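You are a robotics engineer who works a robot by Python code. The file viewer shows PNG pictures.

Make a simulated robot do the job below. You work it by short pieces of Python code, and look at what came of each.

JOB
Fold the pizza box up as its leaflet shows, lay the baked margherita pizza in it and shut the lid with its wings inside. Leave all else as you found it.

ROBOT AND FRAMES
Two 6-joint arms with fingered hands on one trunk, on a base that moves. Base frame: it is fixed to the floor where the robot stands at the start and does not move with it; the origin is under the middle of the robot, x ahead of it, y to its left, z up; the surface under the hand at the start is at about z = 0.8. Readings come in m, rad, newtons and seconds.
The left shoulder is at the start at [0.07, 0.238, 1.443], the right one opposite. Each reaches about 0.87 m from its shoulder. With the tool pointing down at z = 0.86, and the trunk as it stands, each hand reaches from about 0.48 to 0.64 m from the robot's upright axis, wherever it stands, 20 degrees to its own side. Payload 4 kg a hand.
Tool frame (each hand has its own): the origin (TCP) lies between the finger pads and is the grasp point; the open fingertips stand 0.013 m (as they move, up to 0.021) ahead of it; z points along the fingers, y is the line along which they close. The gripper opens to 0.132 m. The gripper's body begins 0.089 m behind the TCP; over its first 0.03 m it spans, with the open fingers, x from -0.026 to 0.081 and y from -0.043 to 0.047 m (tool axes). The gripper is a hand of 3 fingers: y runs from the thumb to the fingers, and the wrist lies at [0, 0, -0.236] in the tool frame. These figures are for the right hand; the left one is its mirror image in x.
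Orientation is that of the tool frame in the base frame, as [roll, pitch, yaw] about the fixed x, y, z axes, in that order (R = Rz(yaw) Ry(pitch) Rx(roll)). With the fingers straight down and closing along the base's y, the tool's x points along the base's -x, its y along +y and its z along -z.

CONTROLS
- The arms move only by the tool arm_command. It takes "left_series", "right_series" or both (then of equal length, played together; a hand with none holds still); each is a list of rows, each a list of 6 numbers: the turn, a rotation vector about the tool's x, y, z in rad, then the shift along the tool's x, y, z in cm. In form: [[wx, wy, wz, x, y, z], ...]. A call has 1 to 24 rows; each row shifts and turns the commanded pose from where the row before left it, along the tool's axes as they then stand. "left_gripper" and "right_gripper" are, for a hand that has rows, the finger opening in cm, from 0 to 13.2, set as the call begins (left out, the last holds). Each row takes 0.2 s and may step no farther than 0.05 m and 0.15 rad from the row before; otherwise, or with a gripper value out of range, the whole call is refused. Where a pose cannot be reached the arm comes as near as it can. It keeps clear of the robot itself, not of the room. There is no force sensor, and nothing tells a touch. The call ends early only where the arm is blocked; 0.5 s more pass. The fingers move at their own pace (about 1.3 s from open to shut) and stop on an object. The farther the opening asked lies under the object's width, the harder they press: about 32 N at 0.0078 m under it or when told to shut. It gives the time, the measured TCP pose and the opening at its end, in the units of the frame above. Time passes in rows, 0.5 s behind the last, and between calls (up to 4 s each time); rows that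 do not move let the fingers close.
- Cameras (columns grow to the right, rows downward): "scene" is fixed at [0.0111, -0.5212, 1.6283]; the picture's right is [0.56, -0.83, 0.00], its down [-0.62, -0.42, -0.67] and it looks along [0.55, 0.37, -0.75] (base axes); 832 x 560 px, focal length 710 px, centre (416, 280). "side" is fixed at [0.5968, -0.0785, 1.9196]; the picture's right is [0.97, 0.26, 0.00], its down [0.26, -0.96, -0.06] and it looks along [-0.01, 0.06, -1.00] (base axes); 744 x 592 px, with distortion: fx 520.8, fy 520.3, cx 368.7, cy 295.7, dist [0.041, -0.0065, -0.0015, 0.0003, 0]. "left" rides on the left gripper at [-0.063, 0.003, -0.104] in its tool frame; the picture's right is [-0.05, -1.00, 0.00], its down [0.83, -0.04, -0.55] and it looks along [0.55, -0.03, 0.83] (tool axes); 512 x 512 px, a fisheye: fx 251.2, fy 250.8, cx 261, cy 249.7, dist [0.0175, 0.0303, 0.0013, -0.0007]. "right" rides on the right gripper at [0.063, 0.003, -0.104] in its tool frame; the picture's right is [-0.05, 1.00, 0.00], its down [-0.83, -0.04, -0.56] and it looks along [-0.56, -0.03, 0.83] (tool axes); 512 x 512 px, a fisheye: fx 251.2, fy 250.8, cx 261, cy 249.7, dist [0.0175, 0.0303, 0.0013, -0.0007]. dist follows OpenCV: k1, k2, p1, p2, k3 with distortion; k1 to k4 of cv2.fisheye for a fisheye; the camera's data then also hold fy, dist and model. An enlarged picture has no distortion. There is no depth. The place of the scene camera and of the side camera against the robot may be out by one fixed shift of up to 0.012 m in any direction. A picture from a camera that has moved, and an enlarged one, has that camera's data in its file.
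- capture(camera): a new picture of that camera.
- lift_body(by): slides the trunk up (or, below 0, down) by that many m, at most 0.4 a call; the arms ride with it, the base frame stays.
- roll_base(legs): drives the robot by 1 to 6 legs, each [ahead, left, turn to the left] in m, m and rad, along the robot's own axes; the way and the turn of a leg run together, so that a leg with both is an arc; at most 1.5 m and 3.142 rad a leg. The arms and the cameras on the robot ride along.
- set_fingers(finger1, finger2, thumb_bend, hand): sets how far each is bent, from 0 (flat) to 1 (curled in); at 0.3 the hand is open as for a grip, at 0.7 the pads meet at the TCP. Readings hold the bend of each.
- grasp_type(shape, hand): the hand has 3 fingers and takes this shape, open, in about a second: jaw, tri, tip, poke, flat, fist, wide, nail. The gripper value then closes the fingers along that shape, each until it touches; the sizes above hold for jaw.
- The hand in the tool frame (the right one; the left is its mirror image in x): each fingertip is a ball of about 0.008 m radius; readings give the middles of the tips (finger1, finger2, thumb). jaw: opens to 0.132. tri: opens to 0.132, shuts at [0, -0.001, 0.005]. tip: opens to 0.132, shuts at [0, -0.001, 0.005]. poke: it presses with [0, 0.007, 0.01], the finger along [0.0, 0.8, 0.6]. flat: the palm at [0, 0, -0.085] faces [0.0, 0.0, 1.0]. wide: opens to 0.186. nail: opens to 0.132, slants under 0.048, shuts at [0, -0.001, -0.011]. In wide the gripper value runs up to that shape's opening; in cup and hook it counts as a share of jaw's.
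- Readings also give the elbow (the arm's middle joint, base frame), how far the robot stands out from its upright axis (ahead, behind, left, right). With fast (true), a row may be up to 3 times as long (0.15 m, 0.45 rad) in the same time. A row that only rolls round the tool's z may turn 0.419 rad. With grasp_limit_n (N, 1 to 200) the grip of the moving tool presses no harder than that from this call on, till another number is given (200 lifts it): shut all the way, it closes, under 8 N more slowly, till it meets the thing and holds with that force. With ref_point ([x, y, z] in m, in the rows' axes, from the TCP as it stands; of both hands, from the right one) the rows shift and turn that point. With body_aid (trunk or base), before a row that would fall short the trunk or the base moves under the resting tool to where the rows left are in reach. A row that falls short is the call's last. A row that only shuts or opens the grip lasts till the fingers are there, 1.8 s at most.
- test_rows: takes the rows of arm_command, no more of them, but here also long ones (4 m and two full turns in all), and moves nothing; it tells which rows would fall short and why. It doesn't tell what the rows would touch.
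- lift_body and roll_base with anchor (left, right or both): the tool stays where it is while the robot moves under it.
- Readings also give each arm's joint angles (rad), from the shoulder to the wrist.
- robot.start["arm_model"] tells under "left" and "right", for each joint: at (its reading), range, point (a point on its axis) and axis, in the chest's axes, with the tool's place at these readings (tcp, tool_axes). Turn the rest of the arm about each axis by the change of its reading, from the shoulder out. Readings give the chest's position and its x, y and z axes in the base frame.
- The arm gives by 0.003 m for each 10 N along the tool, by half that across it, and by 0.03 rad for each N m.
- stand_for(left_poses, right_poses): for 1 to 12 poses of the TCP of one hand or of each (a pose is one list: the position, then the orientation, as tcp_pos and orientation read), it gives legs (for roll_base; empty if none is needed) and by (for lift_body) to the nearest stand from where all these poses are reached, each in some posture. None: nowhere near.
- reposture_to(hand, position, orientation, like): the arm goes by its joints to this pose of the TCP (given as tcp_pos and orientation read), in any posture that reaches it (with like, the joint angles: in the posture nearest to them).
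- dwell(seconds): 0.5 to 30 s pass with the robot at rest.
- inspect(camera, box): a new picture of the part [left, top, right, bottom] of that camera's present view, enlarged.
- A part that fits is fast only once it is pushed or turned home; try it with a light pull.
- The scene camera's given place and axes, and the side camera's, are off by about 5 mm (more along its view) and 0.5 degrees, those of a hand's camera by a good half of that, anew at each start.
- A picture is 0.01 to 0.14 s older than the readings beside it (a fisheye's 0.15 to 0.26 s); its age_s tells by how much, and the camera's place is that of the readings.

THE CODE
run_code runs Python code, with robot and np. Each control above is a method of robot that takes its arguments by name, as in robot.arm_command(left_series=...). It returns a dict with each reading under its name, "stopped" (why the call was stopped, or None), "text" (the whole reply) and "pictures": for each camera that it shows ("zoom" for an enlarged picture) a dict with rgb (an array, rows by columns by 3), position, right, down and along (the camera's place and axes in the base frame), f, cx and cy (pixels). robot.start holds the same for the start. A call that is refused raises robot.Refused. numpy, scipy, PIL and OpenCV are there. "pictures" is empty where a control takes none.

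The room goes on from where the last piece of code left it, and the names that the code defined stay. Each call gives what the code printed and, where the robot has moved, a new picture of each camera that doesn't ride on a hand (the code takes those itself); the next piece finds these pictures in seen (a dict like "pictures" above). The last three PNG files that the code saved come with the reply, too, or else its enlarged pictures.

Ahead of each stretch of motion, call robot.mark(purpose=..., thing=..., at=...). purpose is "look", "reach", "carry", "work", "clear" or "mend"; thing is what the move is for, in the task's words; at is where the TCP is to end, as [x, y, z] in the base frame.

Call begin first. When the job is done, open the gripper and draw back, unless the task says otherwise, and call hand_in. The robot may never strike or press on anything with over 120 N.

Request:
begin()

```text
The code runs in /workdir/runs/start0.
clock: 0.0
left_tcp_pos: [0.4943, 0.1752, 0.9338]
left_orientation: [3.141, -0.001, 3.141]
left_finger_gap: 0.1317
left_shape: jaw
left_bend: [0.3, 0.3, 0.3]
left_fingertips: [[-0.0112, 0.074, 0.0047], [0.0118, 0.074, 0.0047], [-0.0002, -0.0751, 0.004]]
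left_joint angles: [0.248, -0.169, 0.0, 1.503, -0.166, -1.751, 1.583]
left_elbow: [0.1767, 0.1818, 1.1431]
right_tcp_pos: [0.4753, -0.2037, 0.9328]
right_orientation: [-3.141, -0.001, -3.141]
right_finger_gap: 0.1318
right_shape: jaw
right_bend: [0.3, 0.3, 0.3]
right_fingertips: [[0.0129, 0.0732, 0.0052], [-0.012, 0.0743, 0.0047], [-0.0002, -0.075, 0.0041]]
right_joint angles: [0.188, -0.101, 0.0, 1.592, -0.101, -1.778, -1.573]
right_elbow: [0.1585, -0.2042, 1.1387]
trunk travel left (down, up): [-0.888, 0.052]
robot x, y, heading: [-0.0019, 0.0029, 0.001]
stands out: [0.582, 0.235, 0.301, 0.298]
chest position: [0.0036, -0.0007, 1.442]
chest axes: [[1.0, 0.0, -0.0023], [0.0, 1.0, 0.0001], [0.0023, -0.0001, 1.0]]
at 0 s; pictures: scene, side
```

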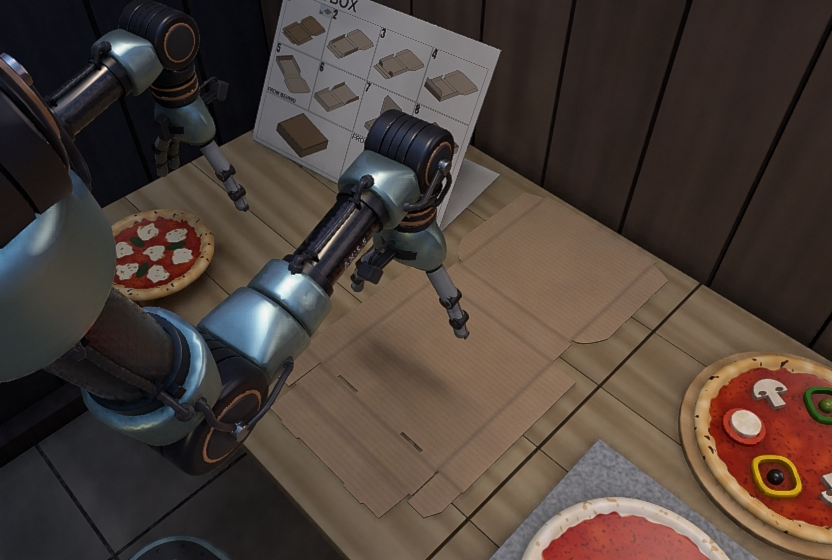

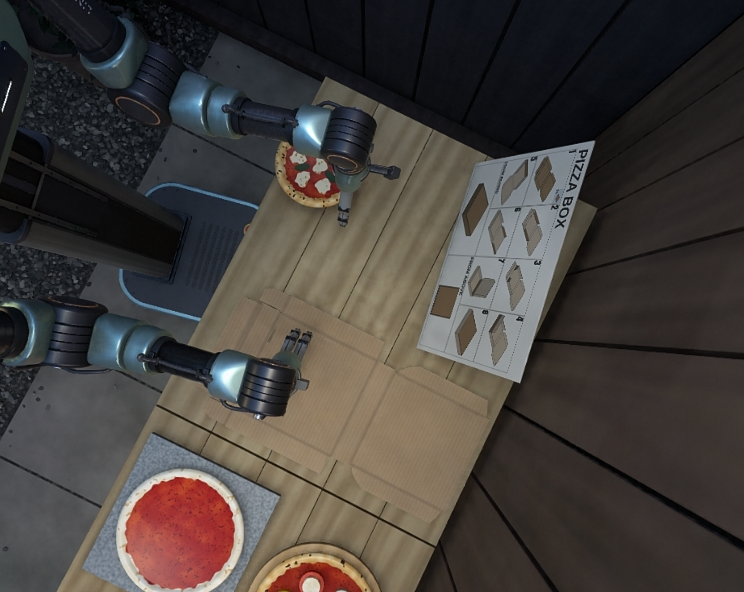

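```python
from PIL import Image
import cv2, json
def save(p,name,scale=1):
    im=Image.fromarray(p['rgb'] if isinstance(p,dict) else p)
    if scale!=1: im=im.resize((int(im.width*scale),int(im.height*scale)),Image.LANCZOS)
    im.save(name)
print({k:(v if k!='pictures' else list(v)) for k,v in robot.start.items()})
r=robot.inspect(camera='side',box=[410,130,610,390]); p=r['pictures']['zoom']; print(p['rgb'].shape,{k:v for k,v in p.items() if k!='rgb'})
Image.fromarray(p['rgb']).rotate(90+15,expand=True,resample=Image.BICUBIC).save('a.png')
r=robot.inspect(camera='scene',box=[245,0,505,200]); save(r['pictures']['zoom'],'b.png')
```

```text
{'stopped': None, 'text': 'clock: 0.0\nleft_tcp_pos: [0.4943, 0.1752, 0.9338]\nleft_orientation: [3.141, -0.001, 3.141]\nleft_finger_gap: 0.1317\nleft_shape: jaw\nleft_bend: [0.3, 0.3, 0.3]\nleft_fingertips: [[-0.0112, 0.074, 0.0047], [0.0118, 0.074, 0.0047], [-0.0002, -0.0751, 0.004]]\nleft_joint angles: [0.248, -0.169, 0.0, 1.503, -0.166, -1.751, 1.583]\nleft_elbow: [0.1767, 0.1818, 1.1431]\nright_tcp_pos: [0.4753, -0.2037, 0.9328]\nright_orientation: [-3.141, -0.001, -3.141]\nright_finger_gap: 0.1318\nright_shape: jaw\nright_bend: [0.3, 0.3, 0.3]\nright_fingertips: [[0.0129, 0.0732, 0.0052], [-0.012, 0.0743, 0.0047], [-0.0002, -0.075, 0.0041]]\nright_joint angles: [0.188, -0.101, 0.0, 1.592, -0.101, -1.778, -1.573]\nright_elbow: [0.1585, -0.2042, 1.1387]\ntrunk travel left (down, up): [-0.888, 0.052]\nrobot x, y, heading: [-0.0019, 0.0029, 0.001]\nstands out: [0.582, 0.235, 0.301, 0.298]\nchest position: [0.0036, -0.0007, 1.442]\nchest axes: [[1.0, 0.0, -0.0023], [0.0, 1.0, 0.0001], [0.0023, -0.0001, 1.0]]', 'clock': 0.0, 'left_tcp_pos': [0.4943, 0.1752, 0.9338], 'left_orientation': [3.141, -0.001, 3.141], 'left_finger_gap': 0.1317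, 'left_shape': 'jaw', 'left_bend': [0.3, 0.3, 0.3], 'left_fingertips': [[-0.0112, 0.074, 0.0047], [0.0118, 0.074, 0.0047], [-0.0002, -0.0751, 0.004]], 'left_joint angles': [0.248, -0.169, 0.0, 1.503, -0.166, -1.751, 1.583], 'left_elbow': [0.1767, 0.1818, 1.1431], 'right_tcp_pos': [0.4753, -0.2037, 0.9328], 'right_orientation': [-3.141, -0.001, -3.141], 'right_finger_gap': 0.1318, 'right_shape': 'jaw', 'right_bend': [0.3, 0.3, 0.3], 'right_fingertips': [[0.0129, 0.0732, 0.0052], [-0.012, 0.0743, 0.0047], [-0.0002, -0.075, 0.0041]], 'right_joint angles': [0.188, -0.101, 0.0, 1.592, -0.101, -1.778, -1.573], 'right_elbow': [0.1585, -0.2042, 1.1387], 'trunk travel left (down, up)': [-0.888, 0.052], 'robot x, y, heading': [-0.0019, 0.0029, 0.001], 'stands out': [0.582, 0.235, 0.301, 0.298], 'chest position': [0.0036, -0.0007, 1.442], 'chest axes': [[1.0, 0.0, -0.0023], [0.0, 1.0, 0.0001], [0.0023, -0.0001, 1.0]], 'pictures': ['scene', 'right', 'left', 'side'], 'arm_model': {'left': {'at': [0.24784, -0.16842, 0.0, 1.50238, -0.16598, -1.74987, 1.58266], 'range': [[-1.15192, 2.96706], [-0.40143, 2.56563], [0.0, 0.0], [0.03491, 2.51327], [-2.86234, 2.86234], [-2.00713, 2.00713], [-3.00197, 3.00197]], 'point': [[0.0667, 0.168, 0.0006], [0.0667, 0.2378, 0.0006], [0.0901, 0.2217, -0.0913], [0.1739, 0.184, -0.2982], [0.2784, 0.1778, -0.3089], [0.4894, 0.1754, -0.2699], [0.4896, 0.1754, -0.3249]], 'axis': [[0.0, -1.0, 0.0001], [0.9689, 0.0, 0.2476], [0.0, 0.0, 0.0], [-0.0415, -0.9858, 0.1626], [-0.9833, 0.0115, -0.1817], [-0.0117, -0.9999, 0.0002], [-0.0037, 0.0002, 1.0]], 'slides': [False, False, False, False, False, False, False], 'tcp': [0.4902, 0.1753, -0.5062], 'tool_axes': [[-1.0, -0.0001, -0.0037], [-0.0001, 1.0, -0.0002], [0.0037, -0.0002, -1.0]]}, 'right': {'at': [0.18762, -0.10158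, 0.0, 1.59174, -0.1021, -1.77797, -1.57289], 'range': [[-1.15192, 2.96706], [-0.40143, 2.56563], [0.0, 0.0], [0.03491, 2.51327], [-2.86234, 2.86234], [-2.00713, 2.00713], [-3.00197, 3.00197]], 'point': [[0.0667, -0.1678, 0.0006], [0.0667, -0.2376, 0.0006], [0.0847, -0.2278, -0.0933], [0.1563, -0.2051, -0.3069], [0.2612, -0.2022, -0.3149], [0.471, -0.2027, -0.27], [0.4712, -0.2027, -0.325]], 'axis': [[0.0, -1.0, 0.0001], [-0.982, 0.0, -0.1888], [0.0, 0.0, 0.0], [0.0192, -0.9948, -0.0995], [0.9779, -0.0021, 0.2093], [-0.0022, -1.0, 0.0001], [0.0037, -0.0001, -1.0]], 'slides': [False, False, False, False, False, False, False], 'tcp': [0.4718, -0.2027, -0.5063], 'tool_axes': [[-1.0, 0.0, -0.0037], [0.0, 1.0, -0.0001], [0.0037, -0.0001, -1.0]]}}}
(590, 744, 3) {'position': array([ 0.5968, -0.0785,  1.9196]), 'right': array([0.9665, 0.2567, 0.    ]), 'down': array([ 0.2563, -0.9649, -0.0581]), 'along': array([-0.0149,  0.0562, -0.9983]), 'f': 1185.2, 'cx': 53.1, 'cy': 375.3, 'age_s': 0.092}
at 0 s; pictures: a.png, b.png
```

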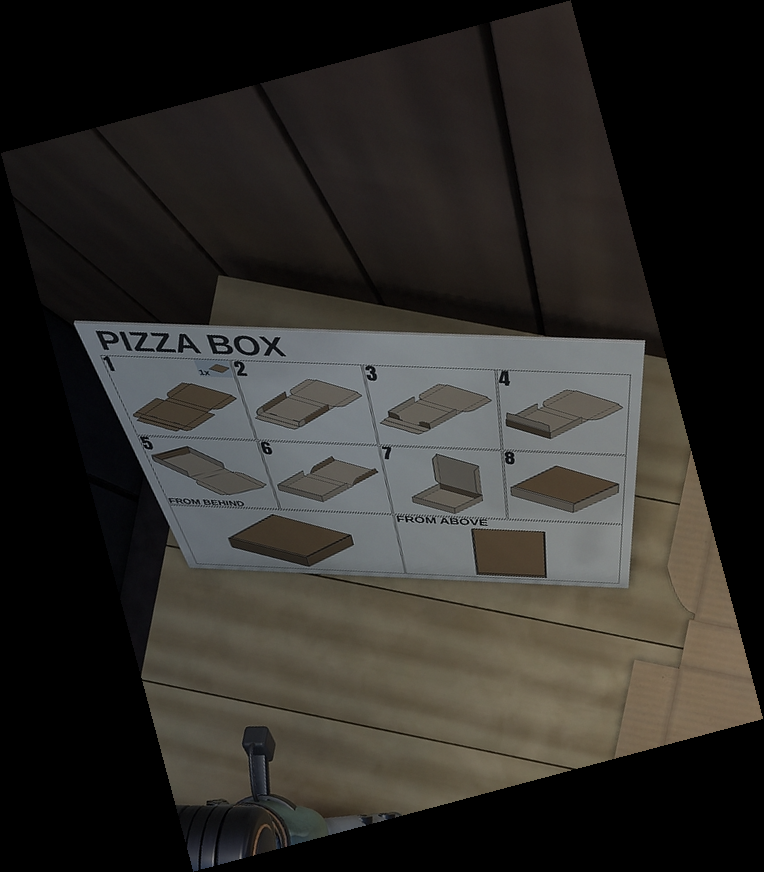

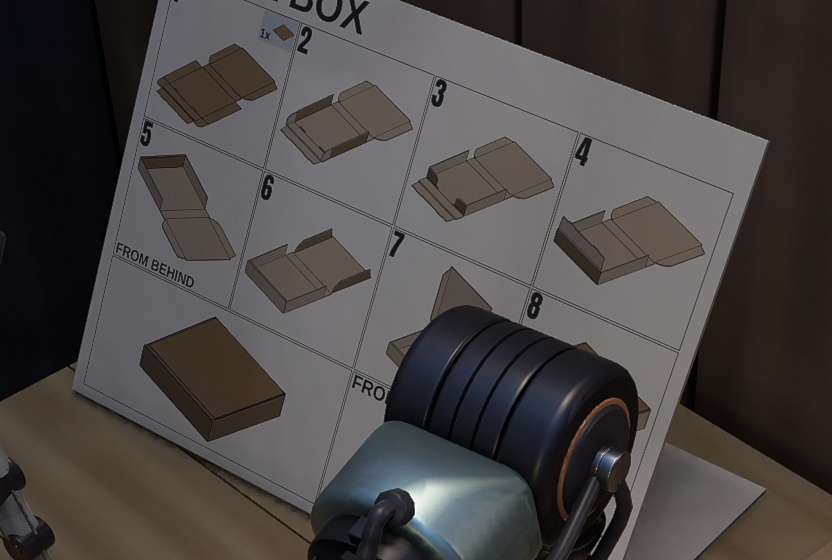

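```python
def zoom(cam,box,name=None,gain=1.0):
    r=robot.inspect(camera=cam,box=list(box)); p=r['pictures']['zoom']
    if name: save(np.clip(p['rgb'].astype(float)*gain,0,255).astype(np.uint8),name)
    return p
zoom('scene',[270,0,400,87],'a.png',1.6)
zoom('scene',[365,30,495,117],'b.png',1.6)
zoom('scene',[260,45,390,132],'c.png',1.6)
```

```text
at 0 s; pictures: a.png, b.png, c.png
```

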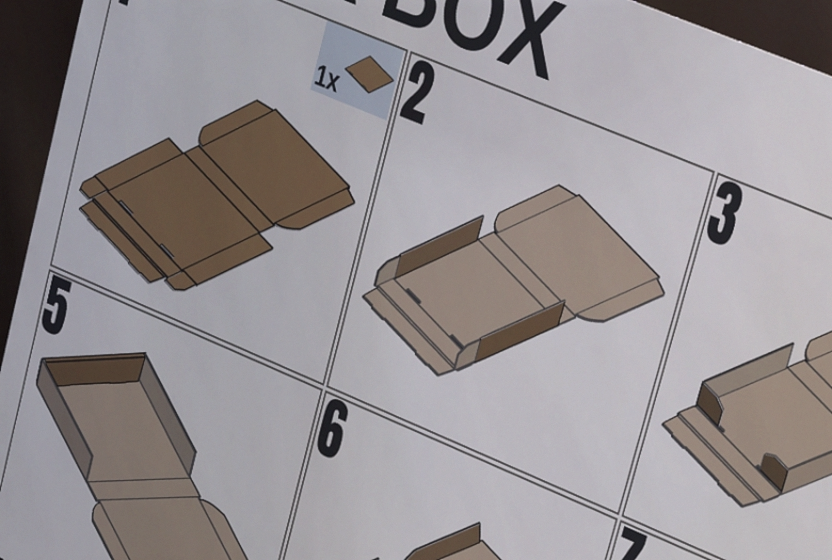

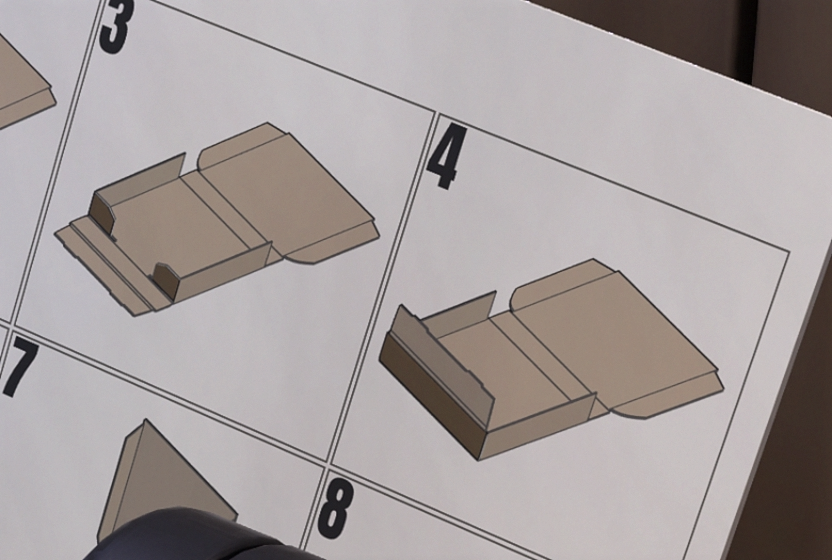

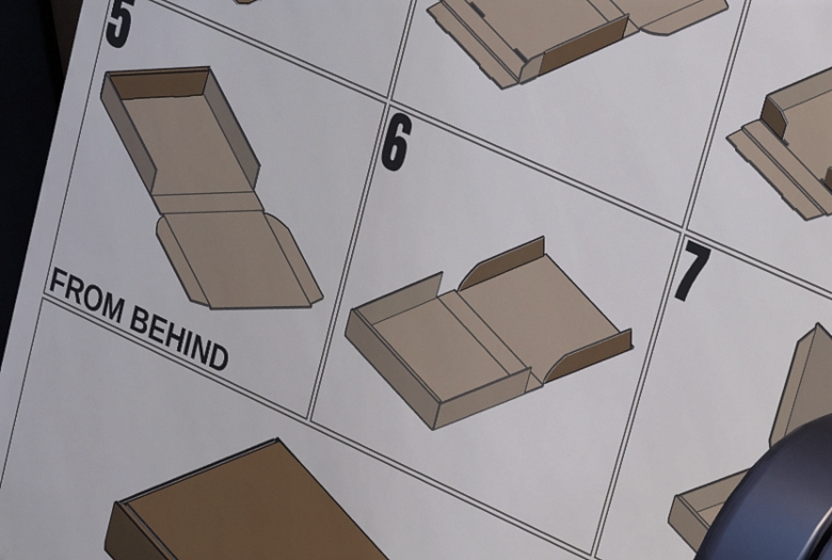

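```python
p=zoom('side',[425,255,549,375]); Image.fromarray(np.clip(p['rgb']*1.6,0,255).astype(np.uint8)).rotate(105,expand=True,resample=Image.BICUBIC).save('a.png')
save(robot.start['pictures']['left'],'b.png',1.6);save(robot.start['pictures']['right'],'c.png',1.6)
for k,p in robot.start['pictures'].items(): print(k,{a:b for a,b in p.items() if a!='rgb'})
```

```text
scene {'position': array([ 0.0111, -0.5212,  1.6283]), 'right': array([ 0.5608, -0.828 ,  0.    ]), 'down': array([-0.6172, -0.4181, -0.6665]), 'along': array([ 0.5518,  0.3738, -0.7455]), 'f': 710.5, 'cx': 416.0, 'cy': 280.0, 'age_s': 0.08}
right {'position': array([ 0.4139, -0.1988,  1.0384]), 'right': array([5.350e-02, 9.985e-01, 7.000e-04]), 'down': array([ 0.8315, -0.045 ,  0.5536]), 'along': array([ 0.5528, -0.029 , -0.8328]), 'f': 251.2, 'cx': 261.0, 'cy': 249.7, 'fy': 250.8, 'dist': array([ 0.0175,  0.0303,  0.0013, -0.0007]), 'model': 'fisheye', 'age_s': 0.194}
left {'position': array([0.5573, 0.1775, 1.0365]), 'right': array([ 5.270e-02, -9.986e-01,  9.000e-04]), 'down': array([-0.8297, -0.0433,  0.5567]), 'along': array([-0.5558, -0.03  , -0.8308]), 'f': 251.2, 'cx': 261.0, 'cy': 249.7, 'fy': 250.8, 'dist': array([ 0.0175,  0.0303,  0.0013, -0.0007]), 'model': 'fisheye', 'age_s': 0.18}
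side {'position': array([ 0.5968, -0.0785,  1.9196]), 'right': array([0.9665, 0.2567, 0.    ]), 'down': array([ 0.2563, -0.9649, -0.0581]), 'along': array([-0.0149,  0.0562, -0.9983]), 'f': 520.8, 'cx': 368.7, 'cy': 295.7, 'fy': 520.3, 'dist': array([ 0.041 , -0.0065, -0.0015,  0.0003,  0.    ]), 'model': 'radial', 'age_s': 0.092}
at 0 s; pictures: a.png, b.png, c.png
```

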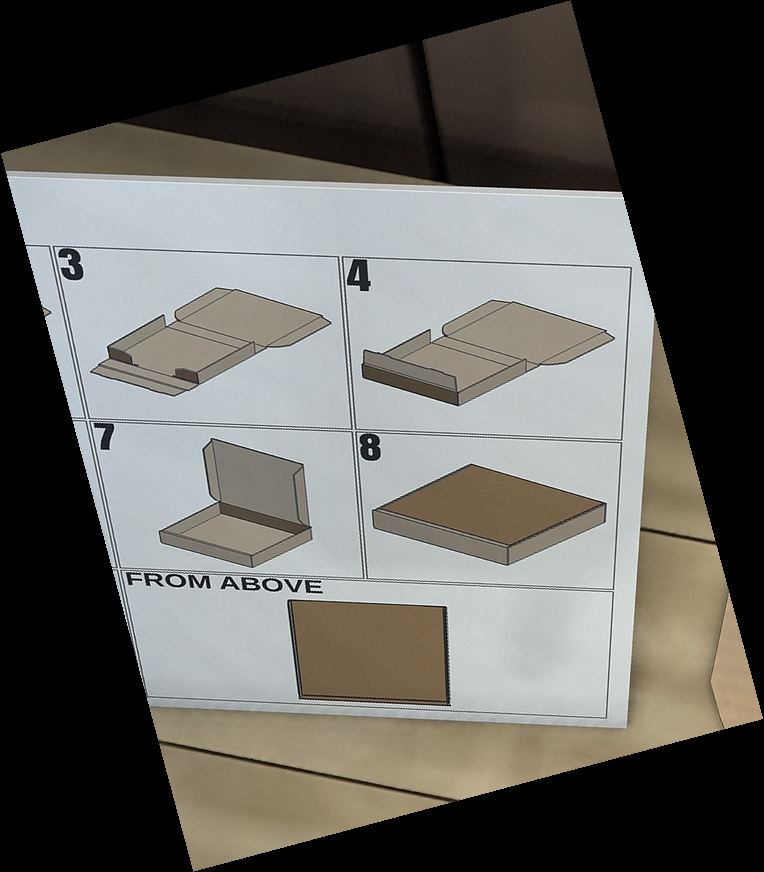

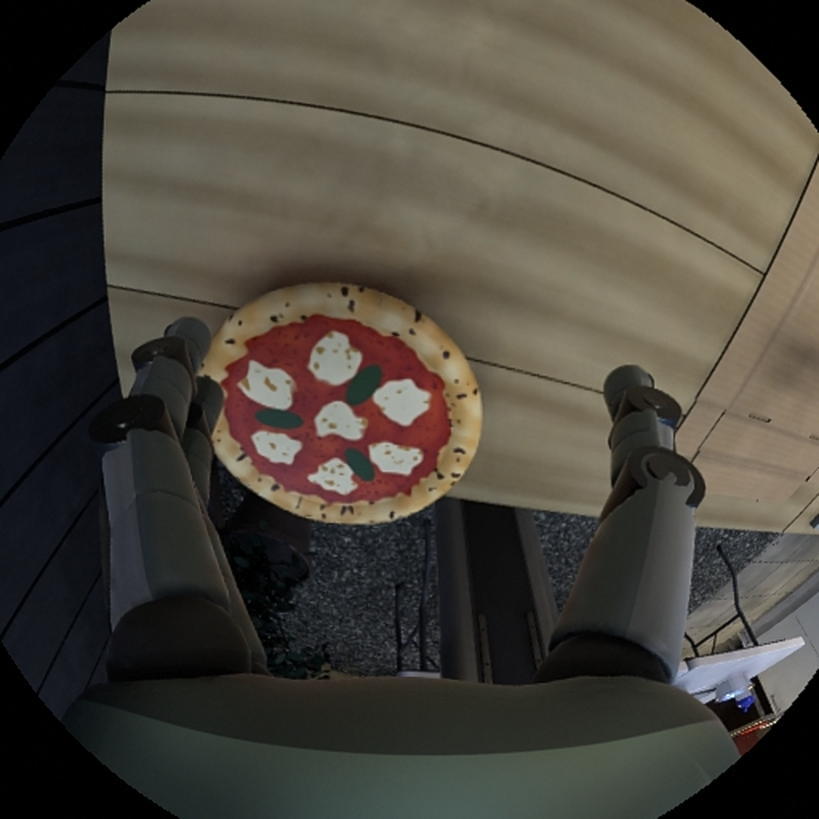

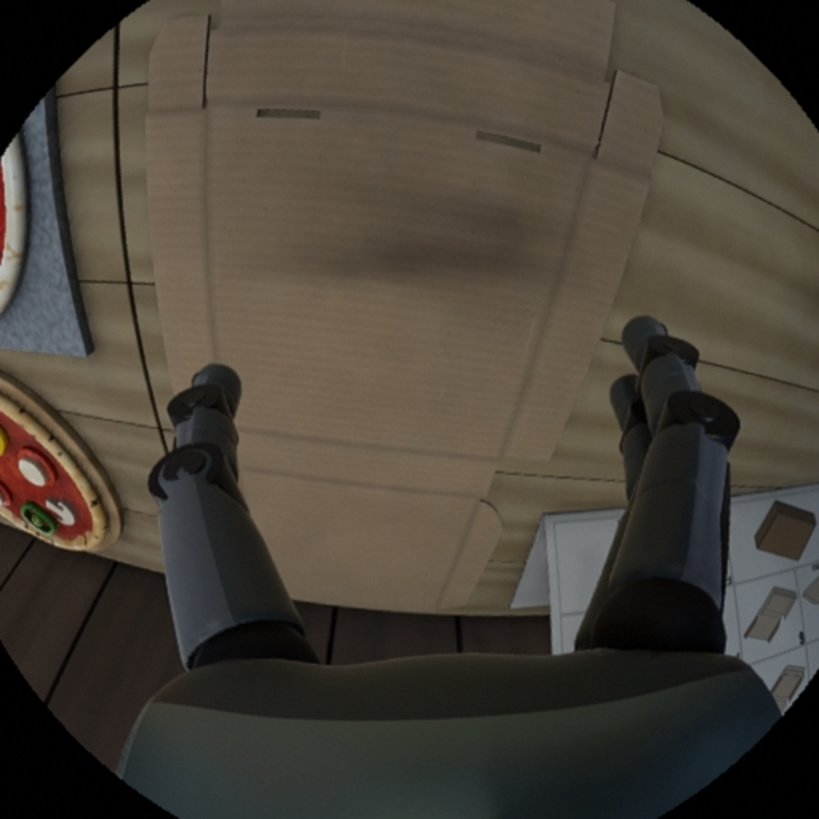

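```python
from scipy.spatial.transform import Rotation as Rot
def cam_R(p):
    M=np.array([p['right'],p['down'],p['along']],float)
    u,s,vt=np.linalg.svd(M); return u@vt
def proj(p,X):
    X=np.asarray(X,float); sh=X.shape[:-1]; X=X.reshape(-1,3)
    c=(X-p['position'])@cam_R(p).T
    fx=p['f']; fy=p.get('fy',fx); m=p.get('model')
    if m=='fisheye':
        r=np.hypot(c[:,0],c[:,1]); th=np.arctan2(r,c[:,2]); k=p['dist']
        td=th*(1+k[0]*th**2+k[1]*th**4+k[2]*th**6+k[3]*th**8)
        x=c[:,0]/np.maximum(r,1e-9)*td; y=c[:,1]/np.maximum(r,1e-9)*td
    else:
        x=c[:,0]/c[:,2]; y=c[:,1]/c[:,2]
        if m=='radial':
            k1,k2,p1,p2,k3=p['dist']; r2=x*x+y*y; q=1+k1*r2+k2*r2**2+k3*r2**3
            x,y=x*q+2*p1*x*y+p2*(r2+2*x*x), y*q+p1*(r2+2*y*y)+2*p2*x*y
    return np.stack([fx*x+p['cx'],fy*y+p['cy']],-1).reshape(*sh,2)
def ray(p,uv):
    fx=p['f']; fy=p.get('fy',fx); m=p.get('model')
    x=(uv[0]-p['cx'])/fx; y=(uv[1]-p['cy'])/fy
    if m=='fisheye':
        td=np.hypot(x,y); th=td; k=p['dist']
        for i in range(30): th=td/(1+k[0]*th**2+k[1]*th**4+k[2]*th**6+k[3]*th**8)
        d=np.array([x/td*np.sin(th),y/td*np.sin(th),np.cos(th)])
    elif m=='radial':
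        K=np.array([[fx,0,p['cx']],[0,fy,p['cy']],[0,0,1]])
        q=cv2.undistortPoints(np.array([[uv]],float),K,np.array(p['dist']))[0,0]; d=np.array([q[0],q[1],1])
    else: d=np.array([x,y,1.])
    d=cam_R(p).T@d; return d/np.linalg.norm(d)
def onz(p,uv,z):
    d=ray(p,uv); return p['position']+d*(z-p['position'][2])/d[2]
def tri(obs):
    A=np.zeros((3,3)); b=np.zeros(3)
    for p,uv in obs:
        d=ray(p,uv); M=np.eye(3)-np.outer(d,d); A+=M; b+=M@p['position']
    X=np.linalg.solve(A,b)
    return X,[float(np.linalg.norm(np.cross(X-p['position'],ray(p,uv)))) for p,uv in obs]
def ortho(p,z,x0,x1,y0,y1,res=0.001,grid=0.05,gain=1.3):
    # image up=+x, left=+y
    xs=np.arange(x1,x0,-res); ys=np.arange(y1,y0,-res)
    X,Y=np.meshgrid(xs,ys,indexing='ij'); P=np.stack([X,Y,np.full_like(X,z)],-1)
    uv=proj(p,P).astype(np.float32)
    im=cv2.remap(p['rgb'],uv[...,0]-0.5*(p.get('model') is None),uv[...,1]-0.5*(p.get('model') is None),cv2.INTER_CUBIC)
    im=np.clip(im*gain,0,255).astype(np.uint8)
    if grid:
        for gx in np.arange(np.ceil(x0/grid)*grid,x1,grid):
            r=int(round((x1-gx)/res)); cv2.putText(im,'%.2f'%gx,(0,r),0,0.35,(255,255,0),1)
            for gy in np.arange(np.ceil(y0/grid)*grid,y1,grid):
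                c=int(round((y1-gy)/res)); cv2.drawMarker(im,(c,r),(0,255,255),cv2.MARKER_CROSS,5,1)
        for gy in np.arange(np.ceil(y0/grid)*grid,y1,grid):
            c=int(round((y1-gy)/res)); cv2.putText(im,'%.2f'%gy,(c-15,10),0,0.35,(255,255,0),1)
    return im
S0=robot.start['pictures']
save(ortho(S0['side'],0.8,0.15,1.05,-0.55,0.5),'a.png')
save(ortho(S0['scene'],0.8,0.15,1.05,-0.55,0.5),'b.png')
save(ortho(S0['right'],0.8,0.15,1.05,-0.55,0.5),'c.png')
```

```text
at 0 s; pictures: a.png, b.png, c.png
```

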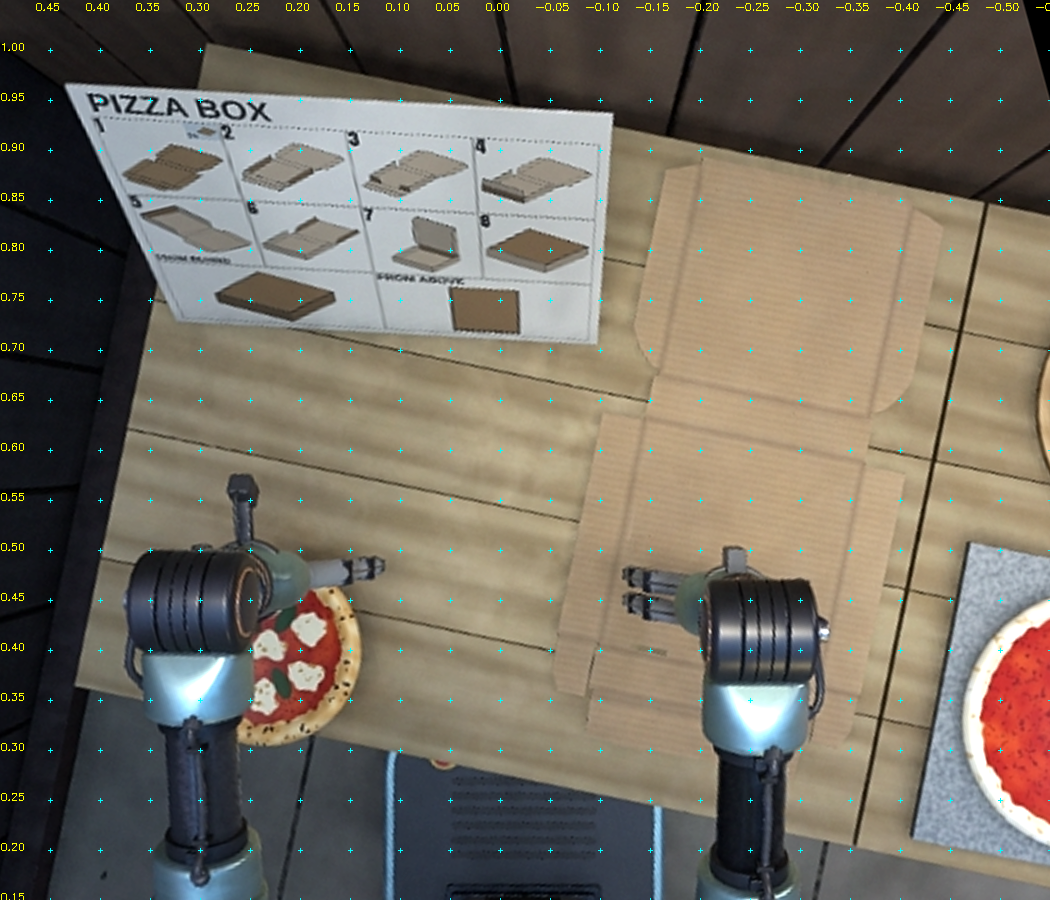

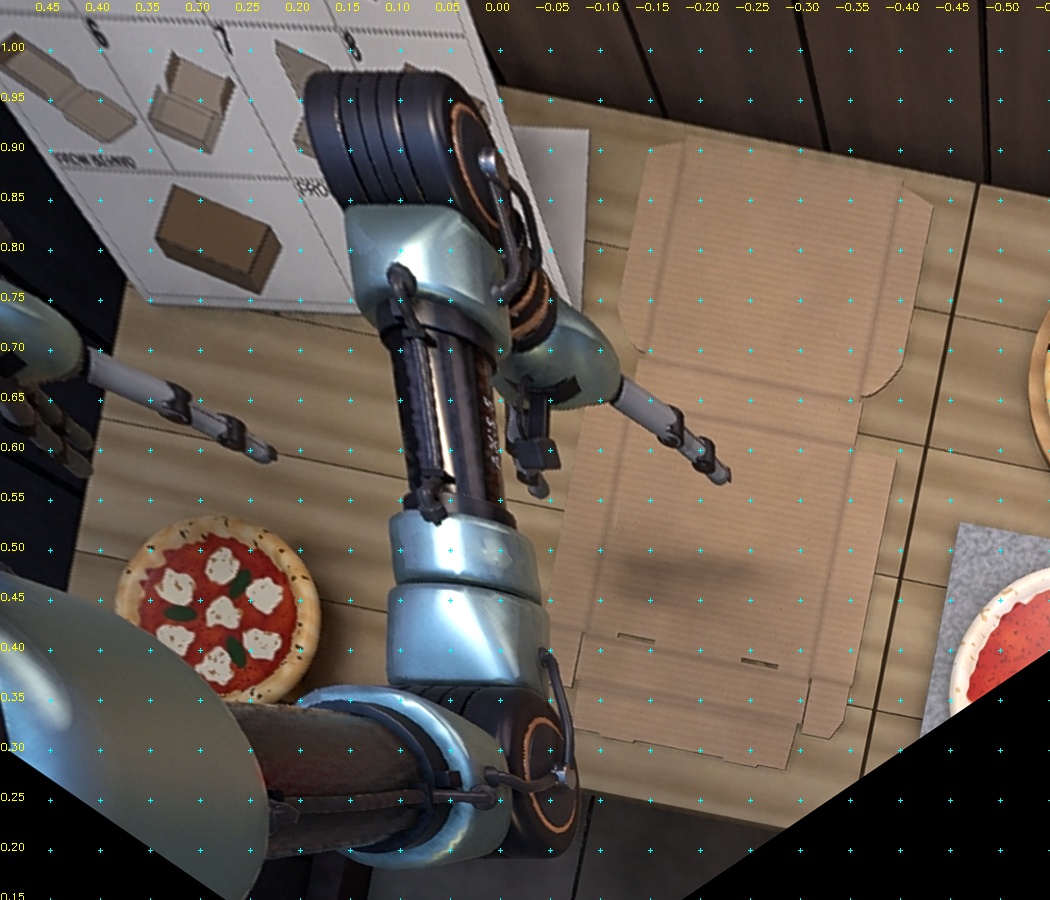

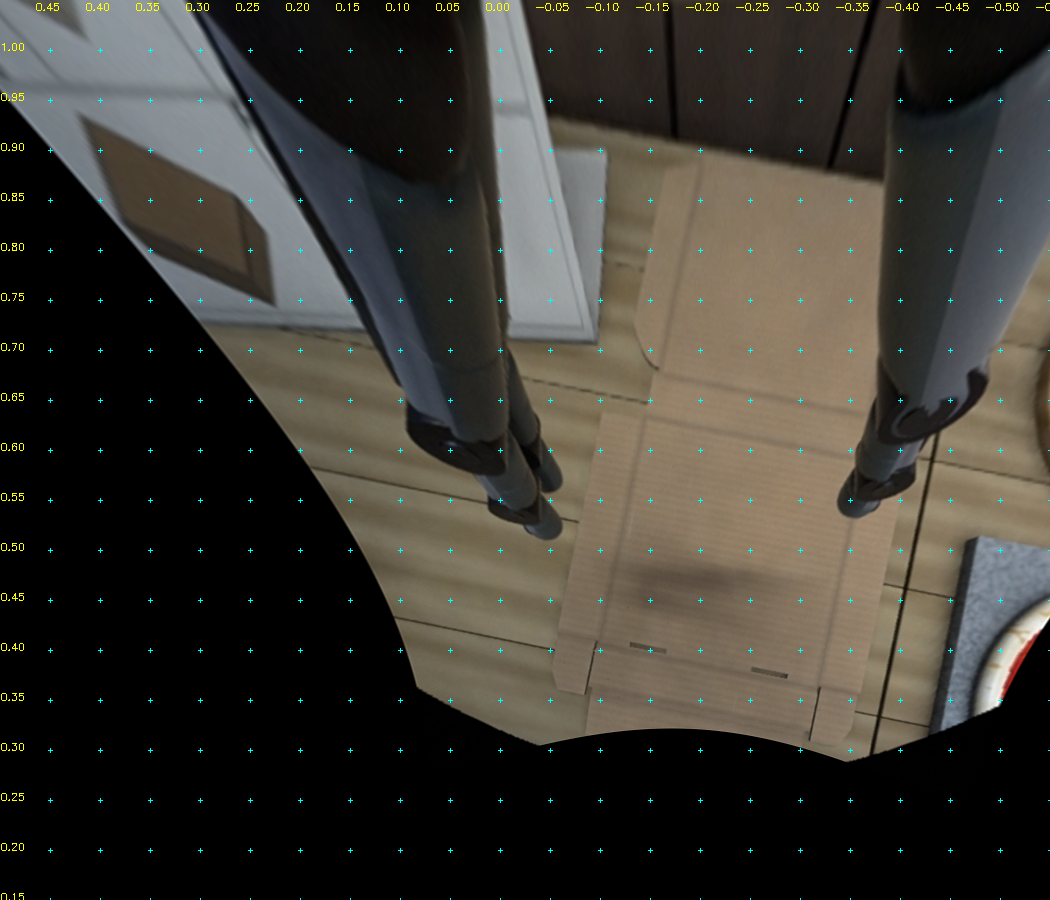

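```python
def ortho2(p,z,O,ang,u0,u1,v0,v1,res=0.0005,grid=0.02,gain=1.3,stretch=False):
    us=np.arange(u1,u0,-res); vs=np.arange(v1,v0,-res)
    U,V=np.meshgrid(us,vs,indexing='ij'); c,s=np.cos(ang),np.sin(ang)
    P=np.stack([O[0]+c*U-s*V,O[1]+s*U+c*V,np.full_like(U,z)],-1)
    uv=proj(p,P).astype(np.float32)
    im=cv2.remap(p['rgb'],uv[...,0]-0.5,uv[...,1]-0.5,cv2.INTER_CUBIC)
    if stretch:
        g=im.astype(float); m=np.median(g,(0,1)); im=np.clip((g-m)*stretch+140,0,255).astype(np.uint8)
    else: im=np.clip(im*gain,0,255).astype(np.uint8)
    if grid:
        for gx in np.arange(np.ceil(u0/grid)*grid,u1,grid):
            r=int(round((u1-gx)/res)); cv2.putText(im,'%d'%round(gx*1000),(0,r+3),0,0.35,(255,255,0),1)
            for gy in np.arange(np.ceil(v0/grid)*grid,v1,grid):
                cc=int(round((v1-gy)/res)); cv2.circle(im,(cc,r),1,(0,255,255),-1)
        for gy in np.arange(np.ceil(v0/grid)*grid,v1,grid):
            cc=int(round((v1-gy)/res)); cv2.putText(im,'%d'%round(gy*1000),(cc-12,10),0,0.35,(255,255,0),1)
    return im
O=np.array([0.385,-0.208]); ang=np.radians(-11.3)
pr=robot.capture(camera='right')['pictures']['right']
ps=zoom('side',[190,270,510,530]); pc=zoom('scene',[260,190,680,530])
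save(ortho2(ps,0.802,O,ang,-0.12,0.52,-0.19,0.19,res=0.0006,stretch=2.5),'a.png')
save(ortho2(pc,0.802,O,ang,-0.12,0.52,-0.19,0.19,res=0.0006,stretch=2.5),'b.png')
save(ortho2(pr,0.802,O,ang,-0.12,0.52,-0.19,0.19,res=0.0006,stretch=2.5),'c.png')
```

```text
at 0 s; pictures: a.png, b.png, c.png
```

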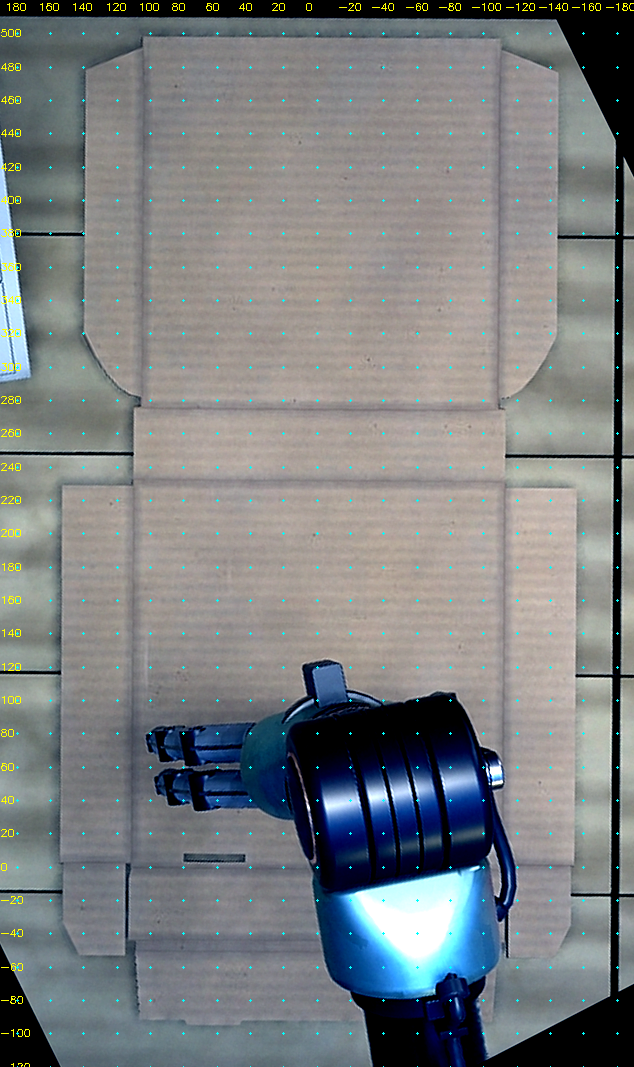

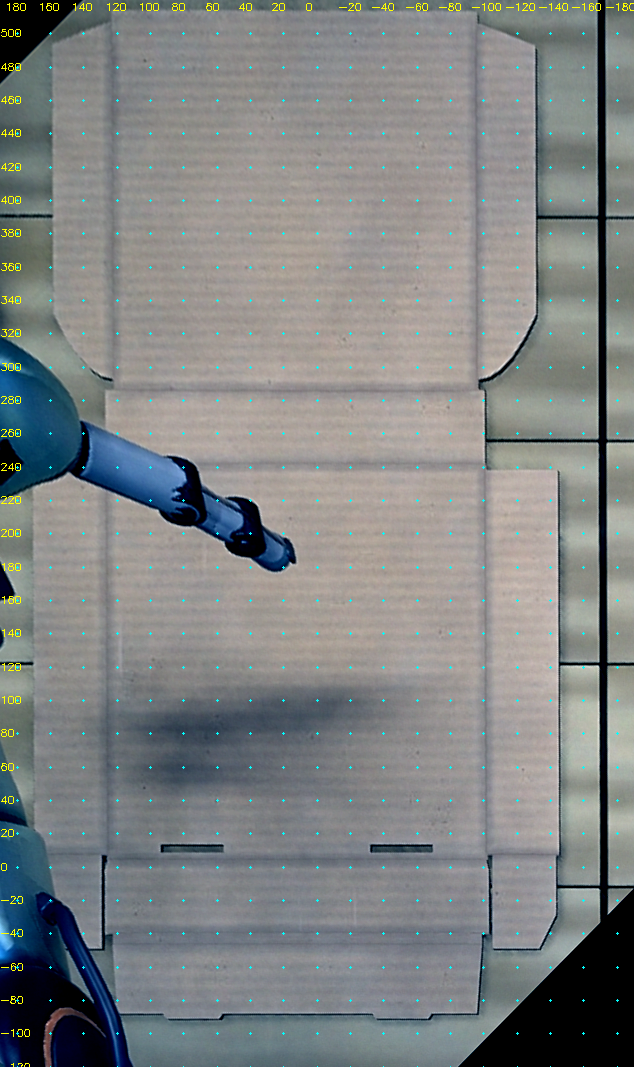

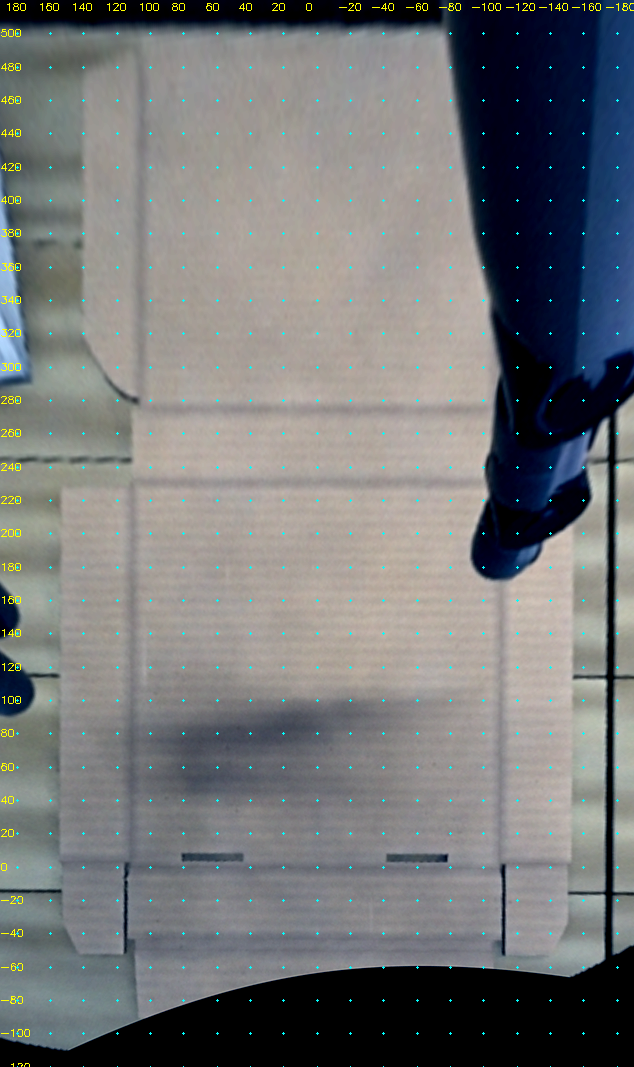

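```python
zoom('scene',[350,440,490,534],'a.png',1.5)
zoom('scene',[510,300,650,394],'b.png',1.5)
zoom('scene',[90,200,250,308],'c.png',1.5)
```

```text
at 0 s; pictures: a.png, b.png, c.png
```

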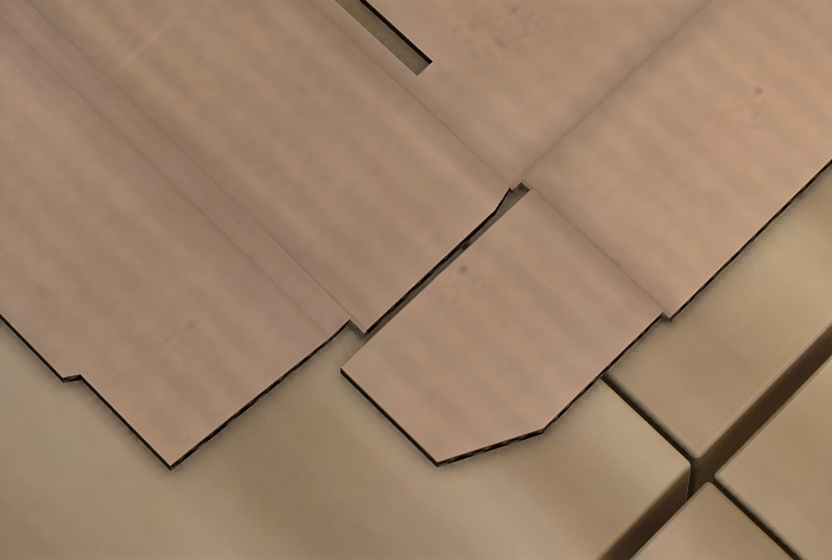

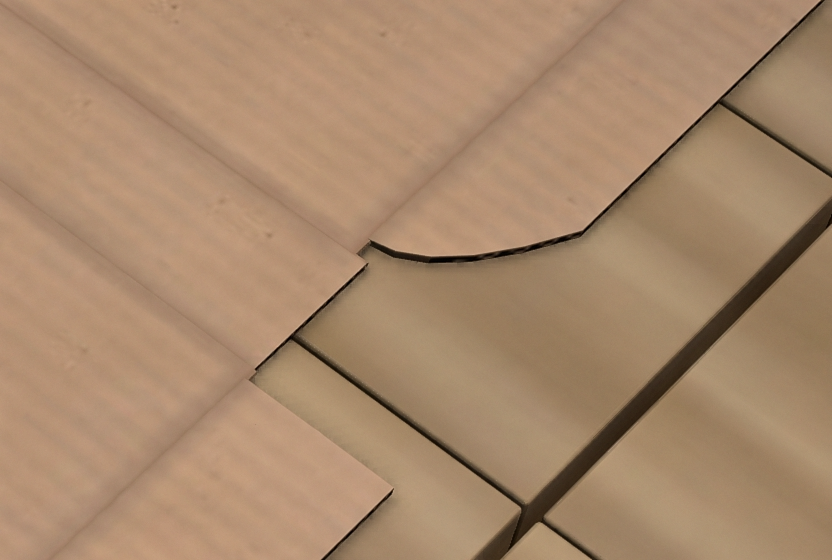

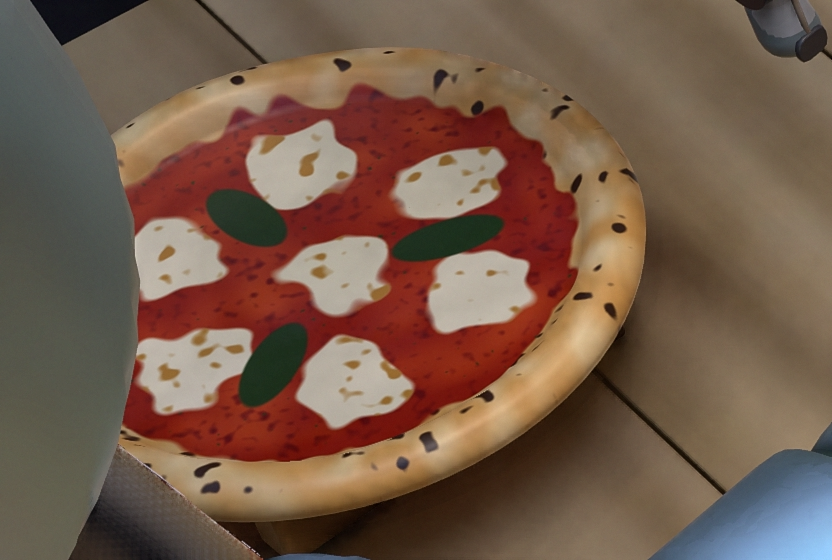

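```python
zoom('scene',[400,260,540,354],'a.png',1.8)
zoom('side',[240,305,364,404],'b.png',1.8)
zoom('scene',[140,120,280,214],'c.png',1.8)
```

```text
at 0 s; pictures: a.png, b.png, c.png
```

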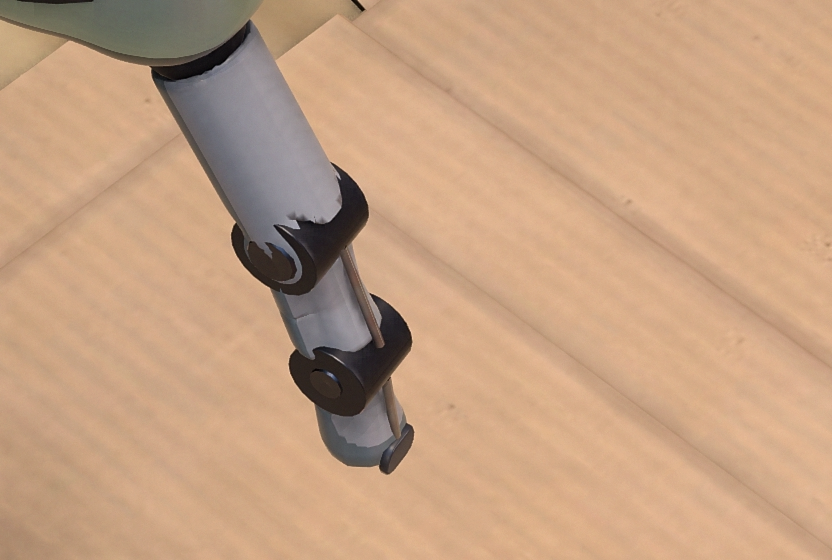

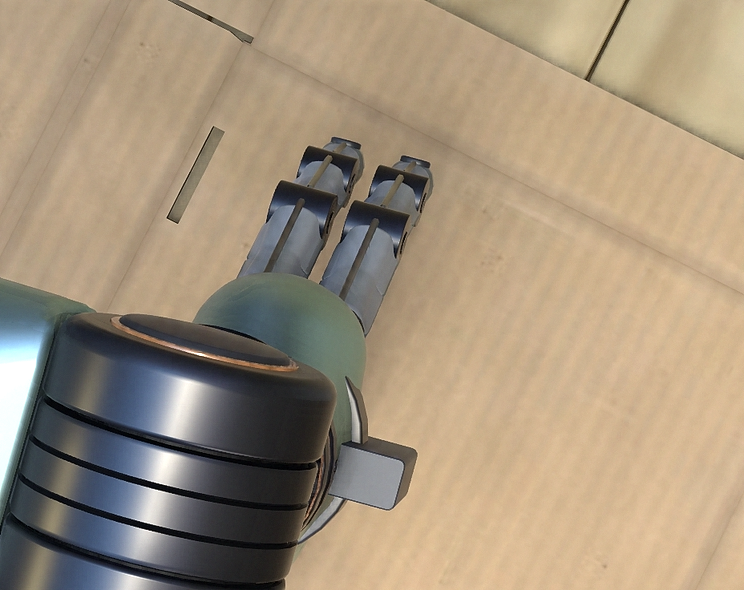

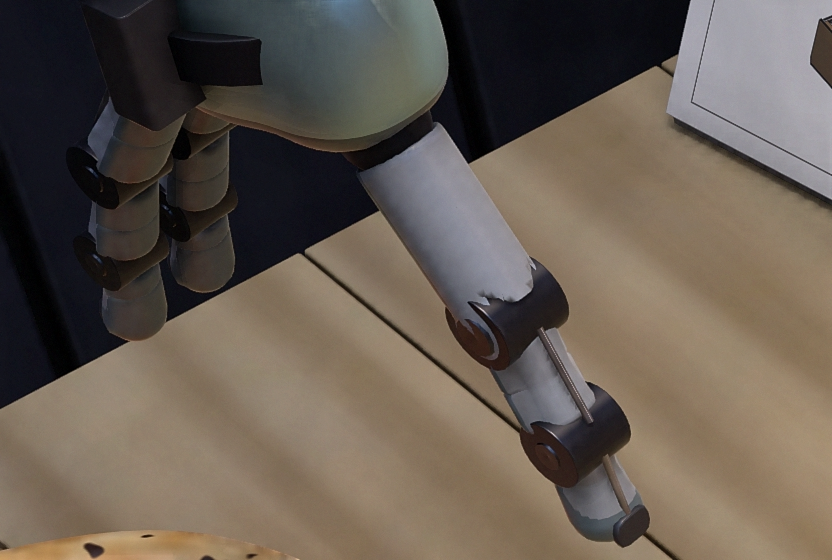

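```python
pl=zoom('left',[110,150,330,350],'a.png',1.5)
pz_sc=zoom('scene',[90,200,250,308])
pz_si=zoom('side',[260,120,384,219],'b.png',1.4)
zoom('scene',[90,260,230,354],'c.png',2.5)
```

```text
at 0 s; pictures: a.png, b.png, c.png
```

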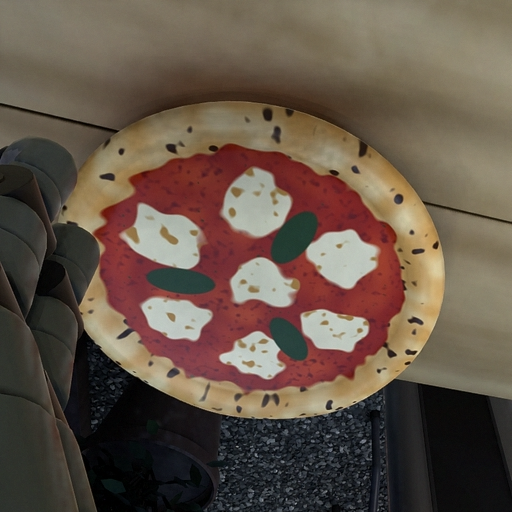

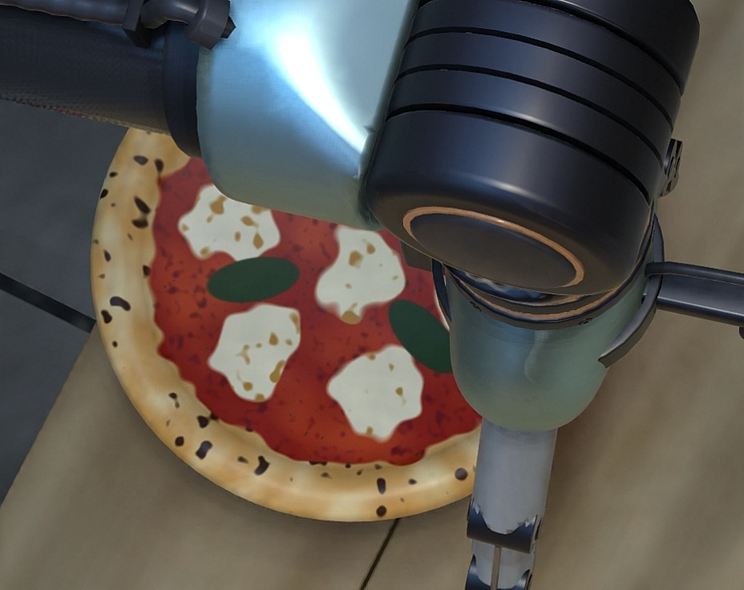

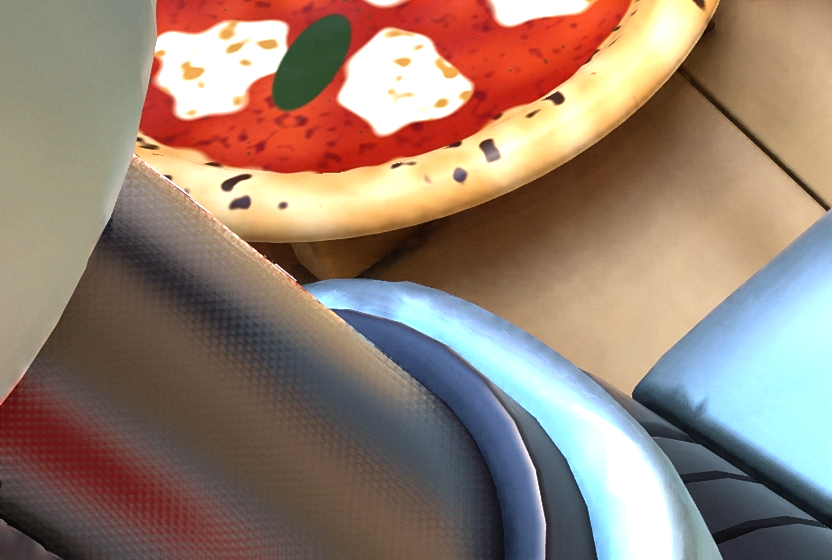

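```python
np.set_printoptions(precision=4,suppress=True,linewidth=160)
print(tri([(pl,(294,285)),(pz_si,(350,317))]), tri([(pl,(294,285)),(pz_sc,(380,293))]))
print(tri([(pl,(289,339)),(pz_si,(253,279))]), tri([(pl,(289,339)),(pz_sc,(273,364))]))
def circfit(P):
    P=np.array(P)[:,:2]; A=np.c_[2*P,np.ones(len(P))]; s=np.linalg.lstsq(A,(P**2).sum(1),rcond=None)[0]; return s[:2],np.sqrt(s[2]+s[0]**2+s[1]**2)
for z in (0.83,0.84,0.85):
    print(z,circfit([onz(pz_si,uv,z) for uv in [(128,130),(92,250),(110,360),(190,465),(280,510),(370,521),(470,497)]]),
      circfit([onz(pl,uv,z) for uv in [(230,101),(120,130),(65,205),(100,352),(200,409),(300,417),(400,373),(444,280),(420,200),(330,122)]]))
def toB(X,O_=None,a=None):
    O_=O if O_ is None else O_; a=ang if a is None else a
    d=np.array(X[:2])-O_; c,s=np.cos(a),np.sin(a); return np.array([c*d[0]+s*d[1],-s*d[0]+c*d[1]])
psi=robot.capture(camera='side')['pictures']['side']
for uv in [(326,77),(597,208),(157,405),(60,590),(438,545),(418,347),(519,382),(152,433),(280,495),(84,563)]:
    X=onz(psi,uv,0.8); print(uv,X,toB(X))
print(onz(psi,(250,226),0.15),onz(psi,(200,320),0.15))
save(psi,'a.png',1.5)
```

```text
(array([0.4141, 0.2012, 0.8499]), [3.1154940077826476e-05, 3.115494007782316e-05]) (array([0.4119, 0.2049, 0.8523]), [0.004916070179084476, 0.004916070179084448])
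(array([0.3777, 0.2054, 0.8476]), [0.0006279853494987267, 0.0006279853494985329]) (array([0.3758, 0.2091, 0.8509]), [0.005759150839776444, 0.005759150839776674])
0.83 (array([0.4077, 0.227 ]), np.float64(0.09406765420644703)) (array([0.3919, 0.2249]), np.float64(0.09907637902293948))
0.84 (array([0.4094, 0.2242]), np.float64(0.09320433138883773)) (array([0.3999, 0.2226]), np.float64(0.09427849141892485))
0.85 (array([0.4112, 0.2214]), np.float64(0.09234100857123081)) (array([0.4079, 0.2203]), np.float64(0.08948060381490677))
(326, 77) [0.3666 0.424  0.8   ] [-0.1419  0.6162]
(597, 208) [1.0068 0.2935 0.8   ] [0.5115 0.6136]
(157, 405) [ 0.2074 -0.3543  0.8   ] [-0.1455 -0.1783]
(60, 590) [ 0.1256 -0.7606  0.8   ] [-0.146  -0.5927]
(438, 545) [ 0.8527 -0.481   0.8   ] [ 0.5121 -0.1761]
(418, 347) [ 0.7103 -0.0948  0.8   ] [0.2968 0.1747]
(519, 382) [ 0.9358 -0.1114  0.8   ] [0.5212 0.2027]
(152, 433) [ 0.2139 -0.4128  0.8   ] [-0.1276 -0.2343]
(280, 495) [ 0.508 -0.468  0.8  ] [ 0.1716 -0.2309]
(84, 563) [ 0.1563 -0.6985  0.8   ] [-0.1281 -0.5258]
[0.1167 0.1477 0.15  ] [ 0.0403 -0.2052  0.15  ]
at 0 s; pictures: a.png
```

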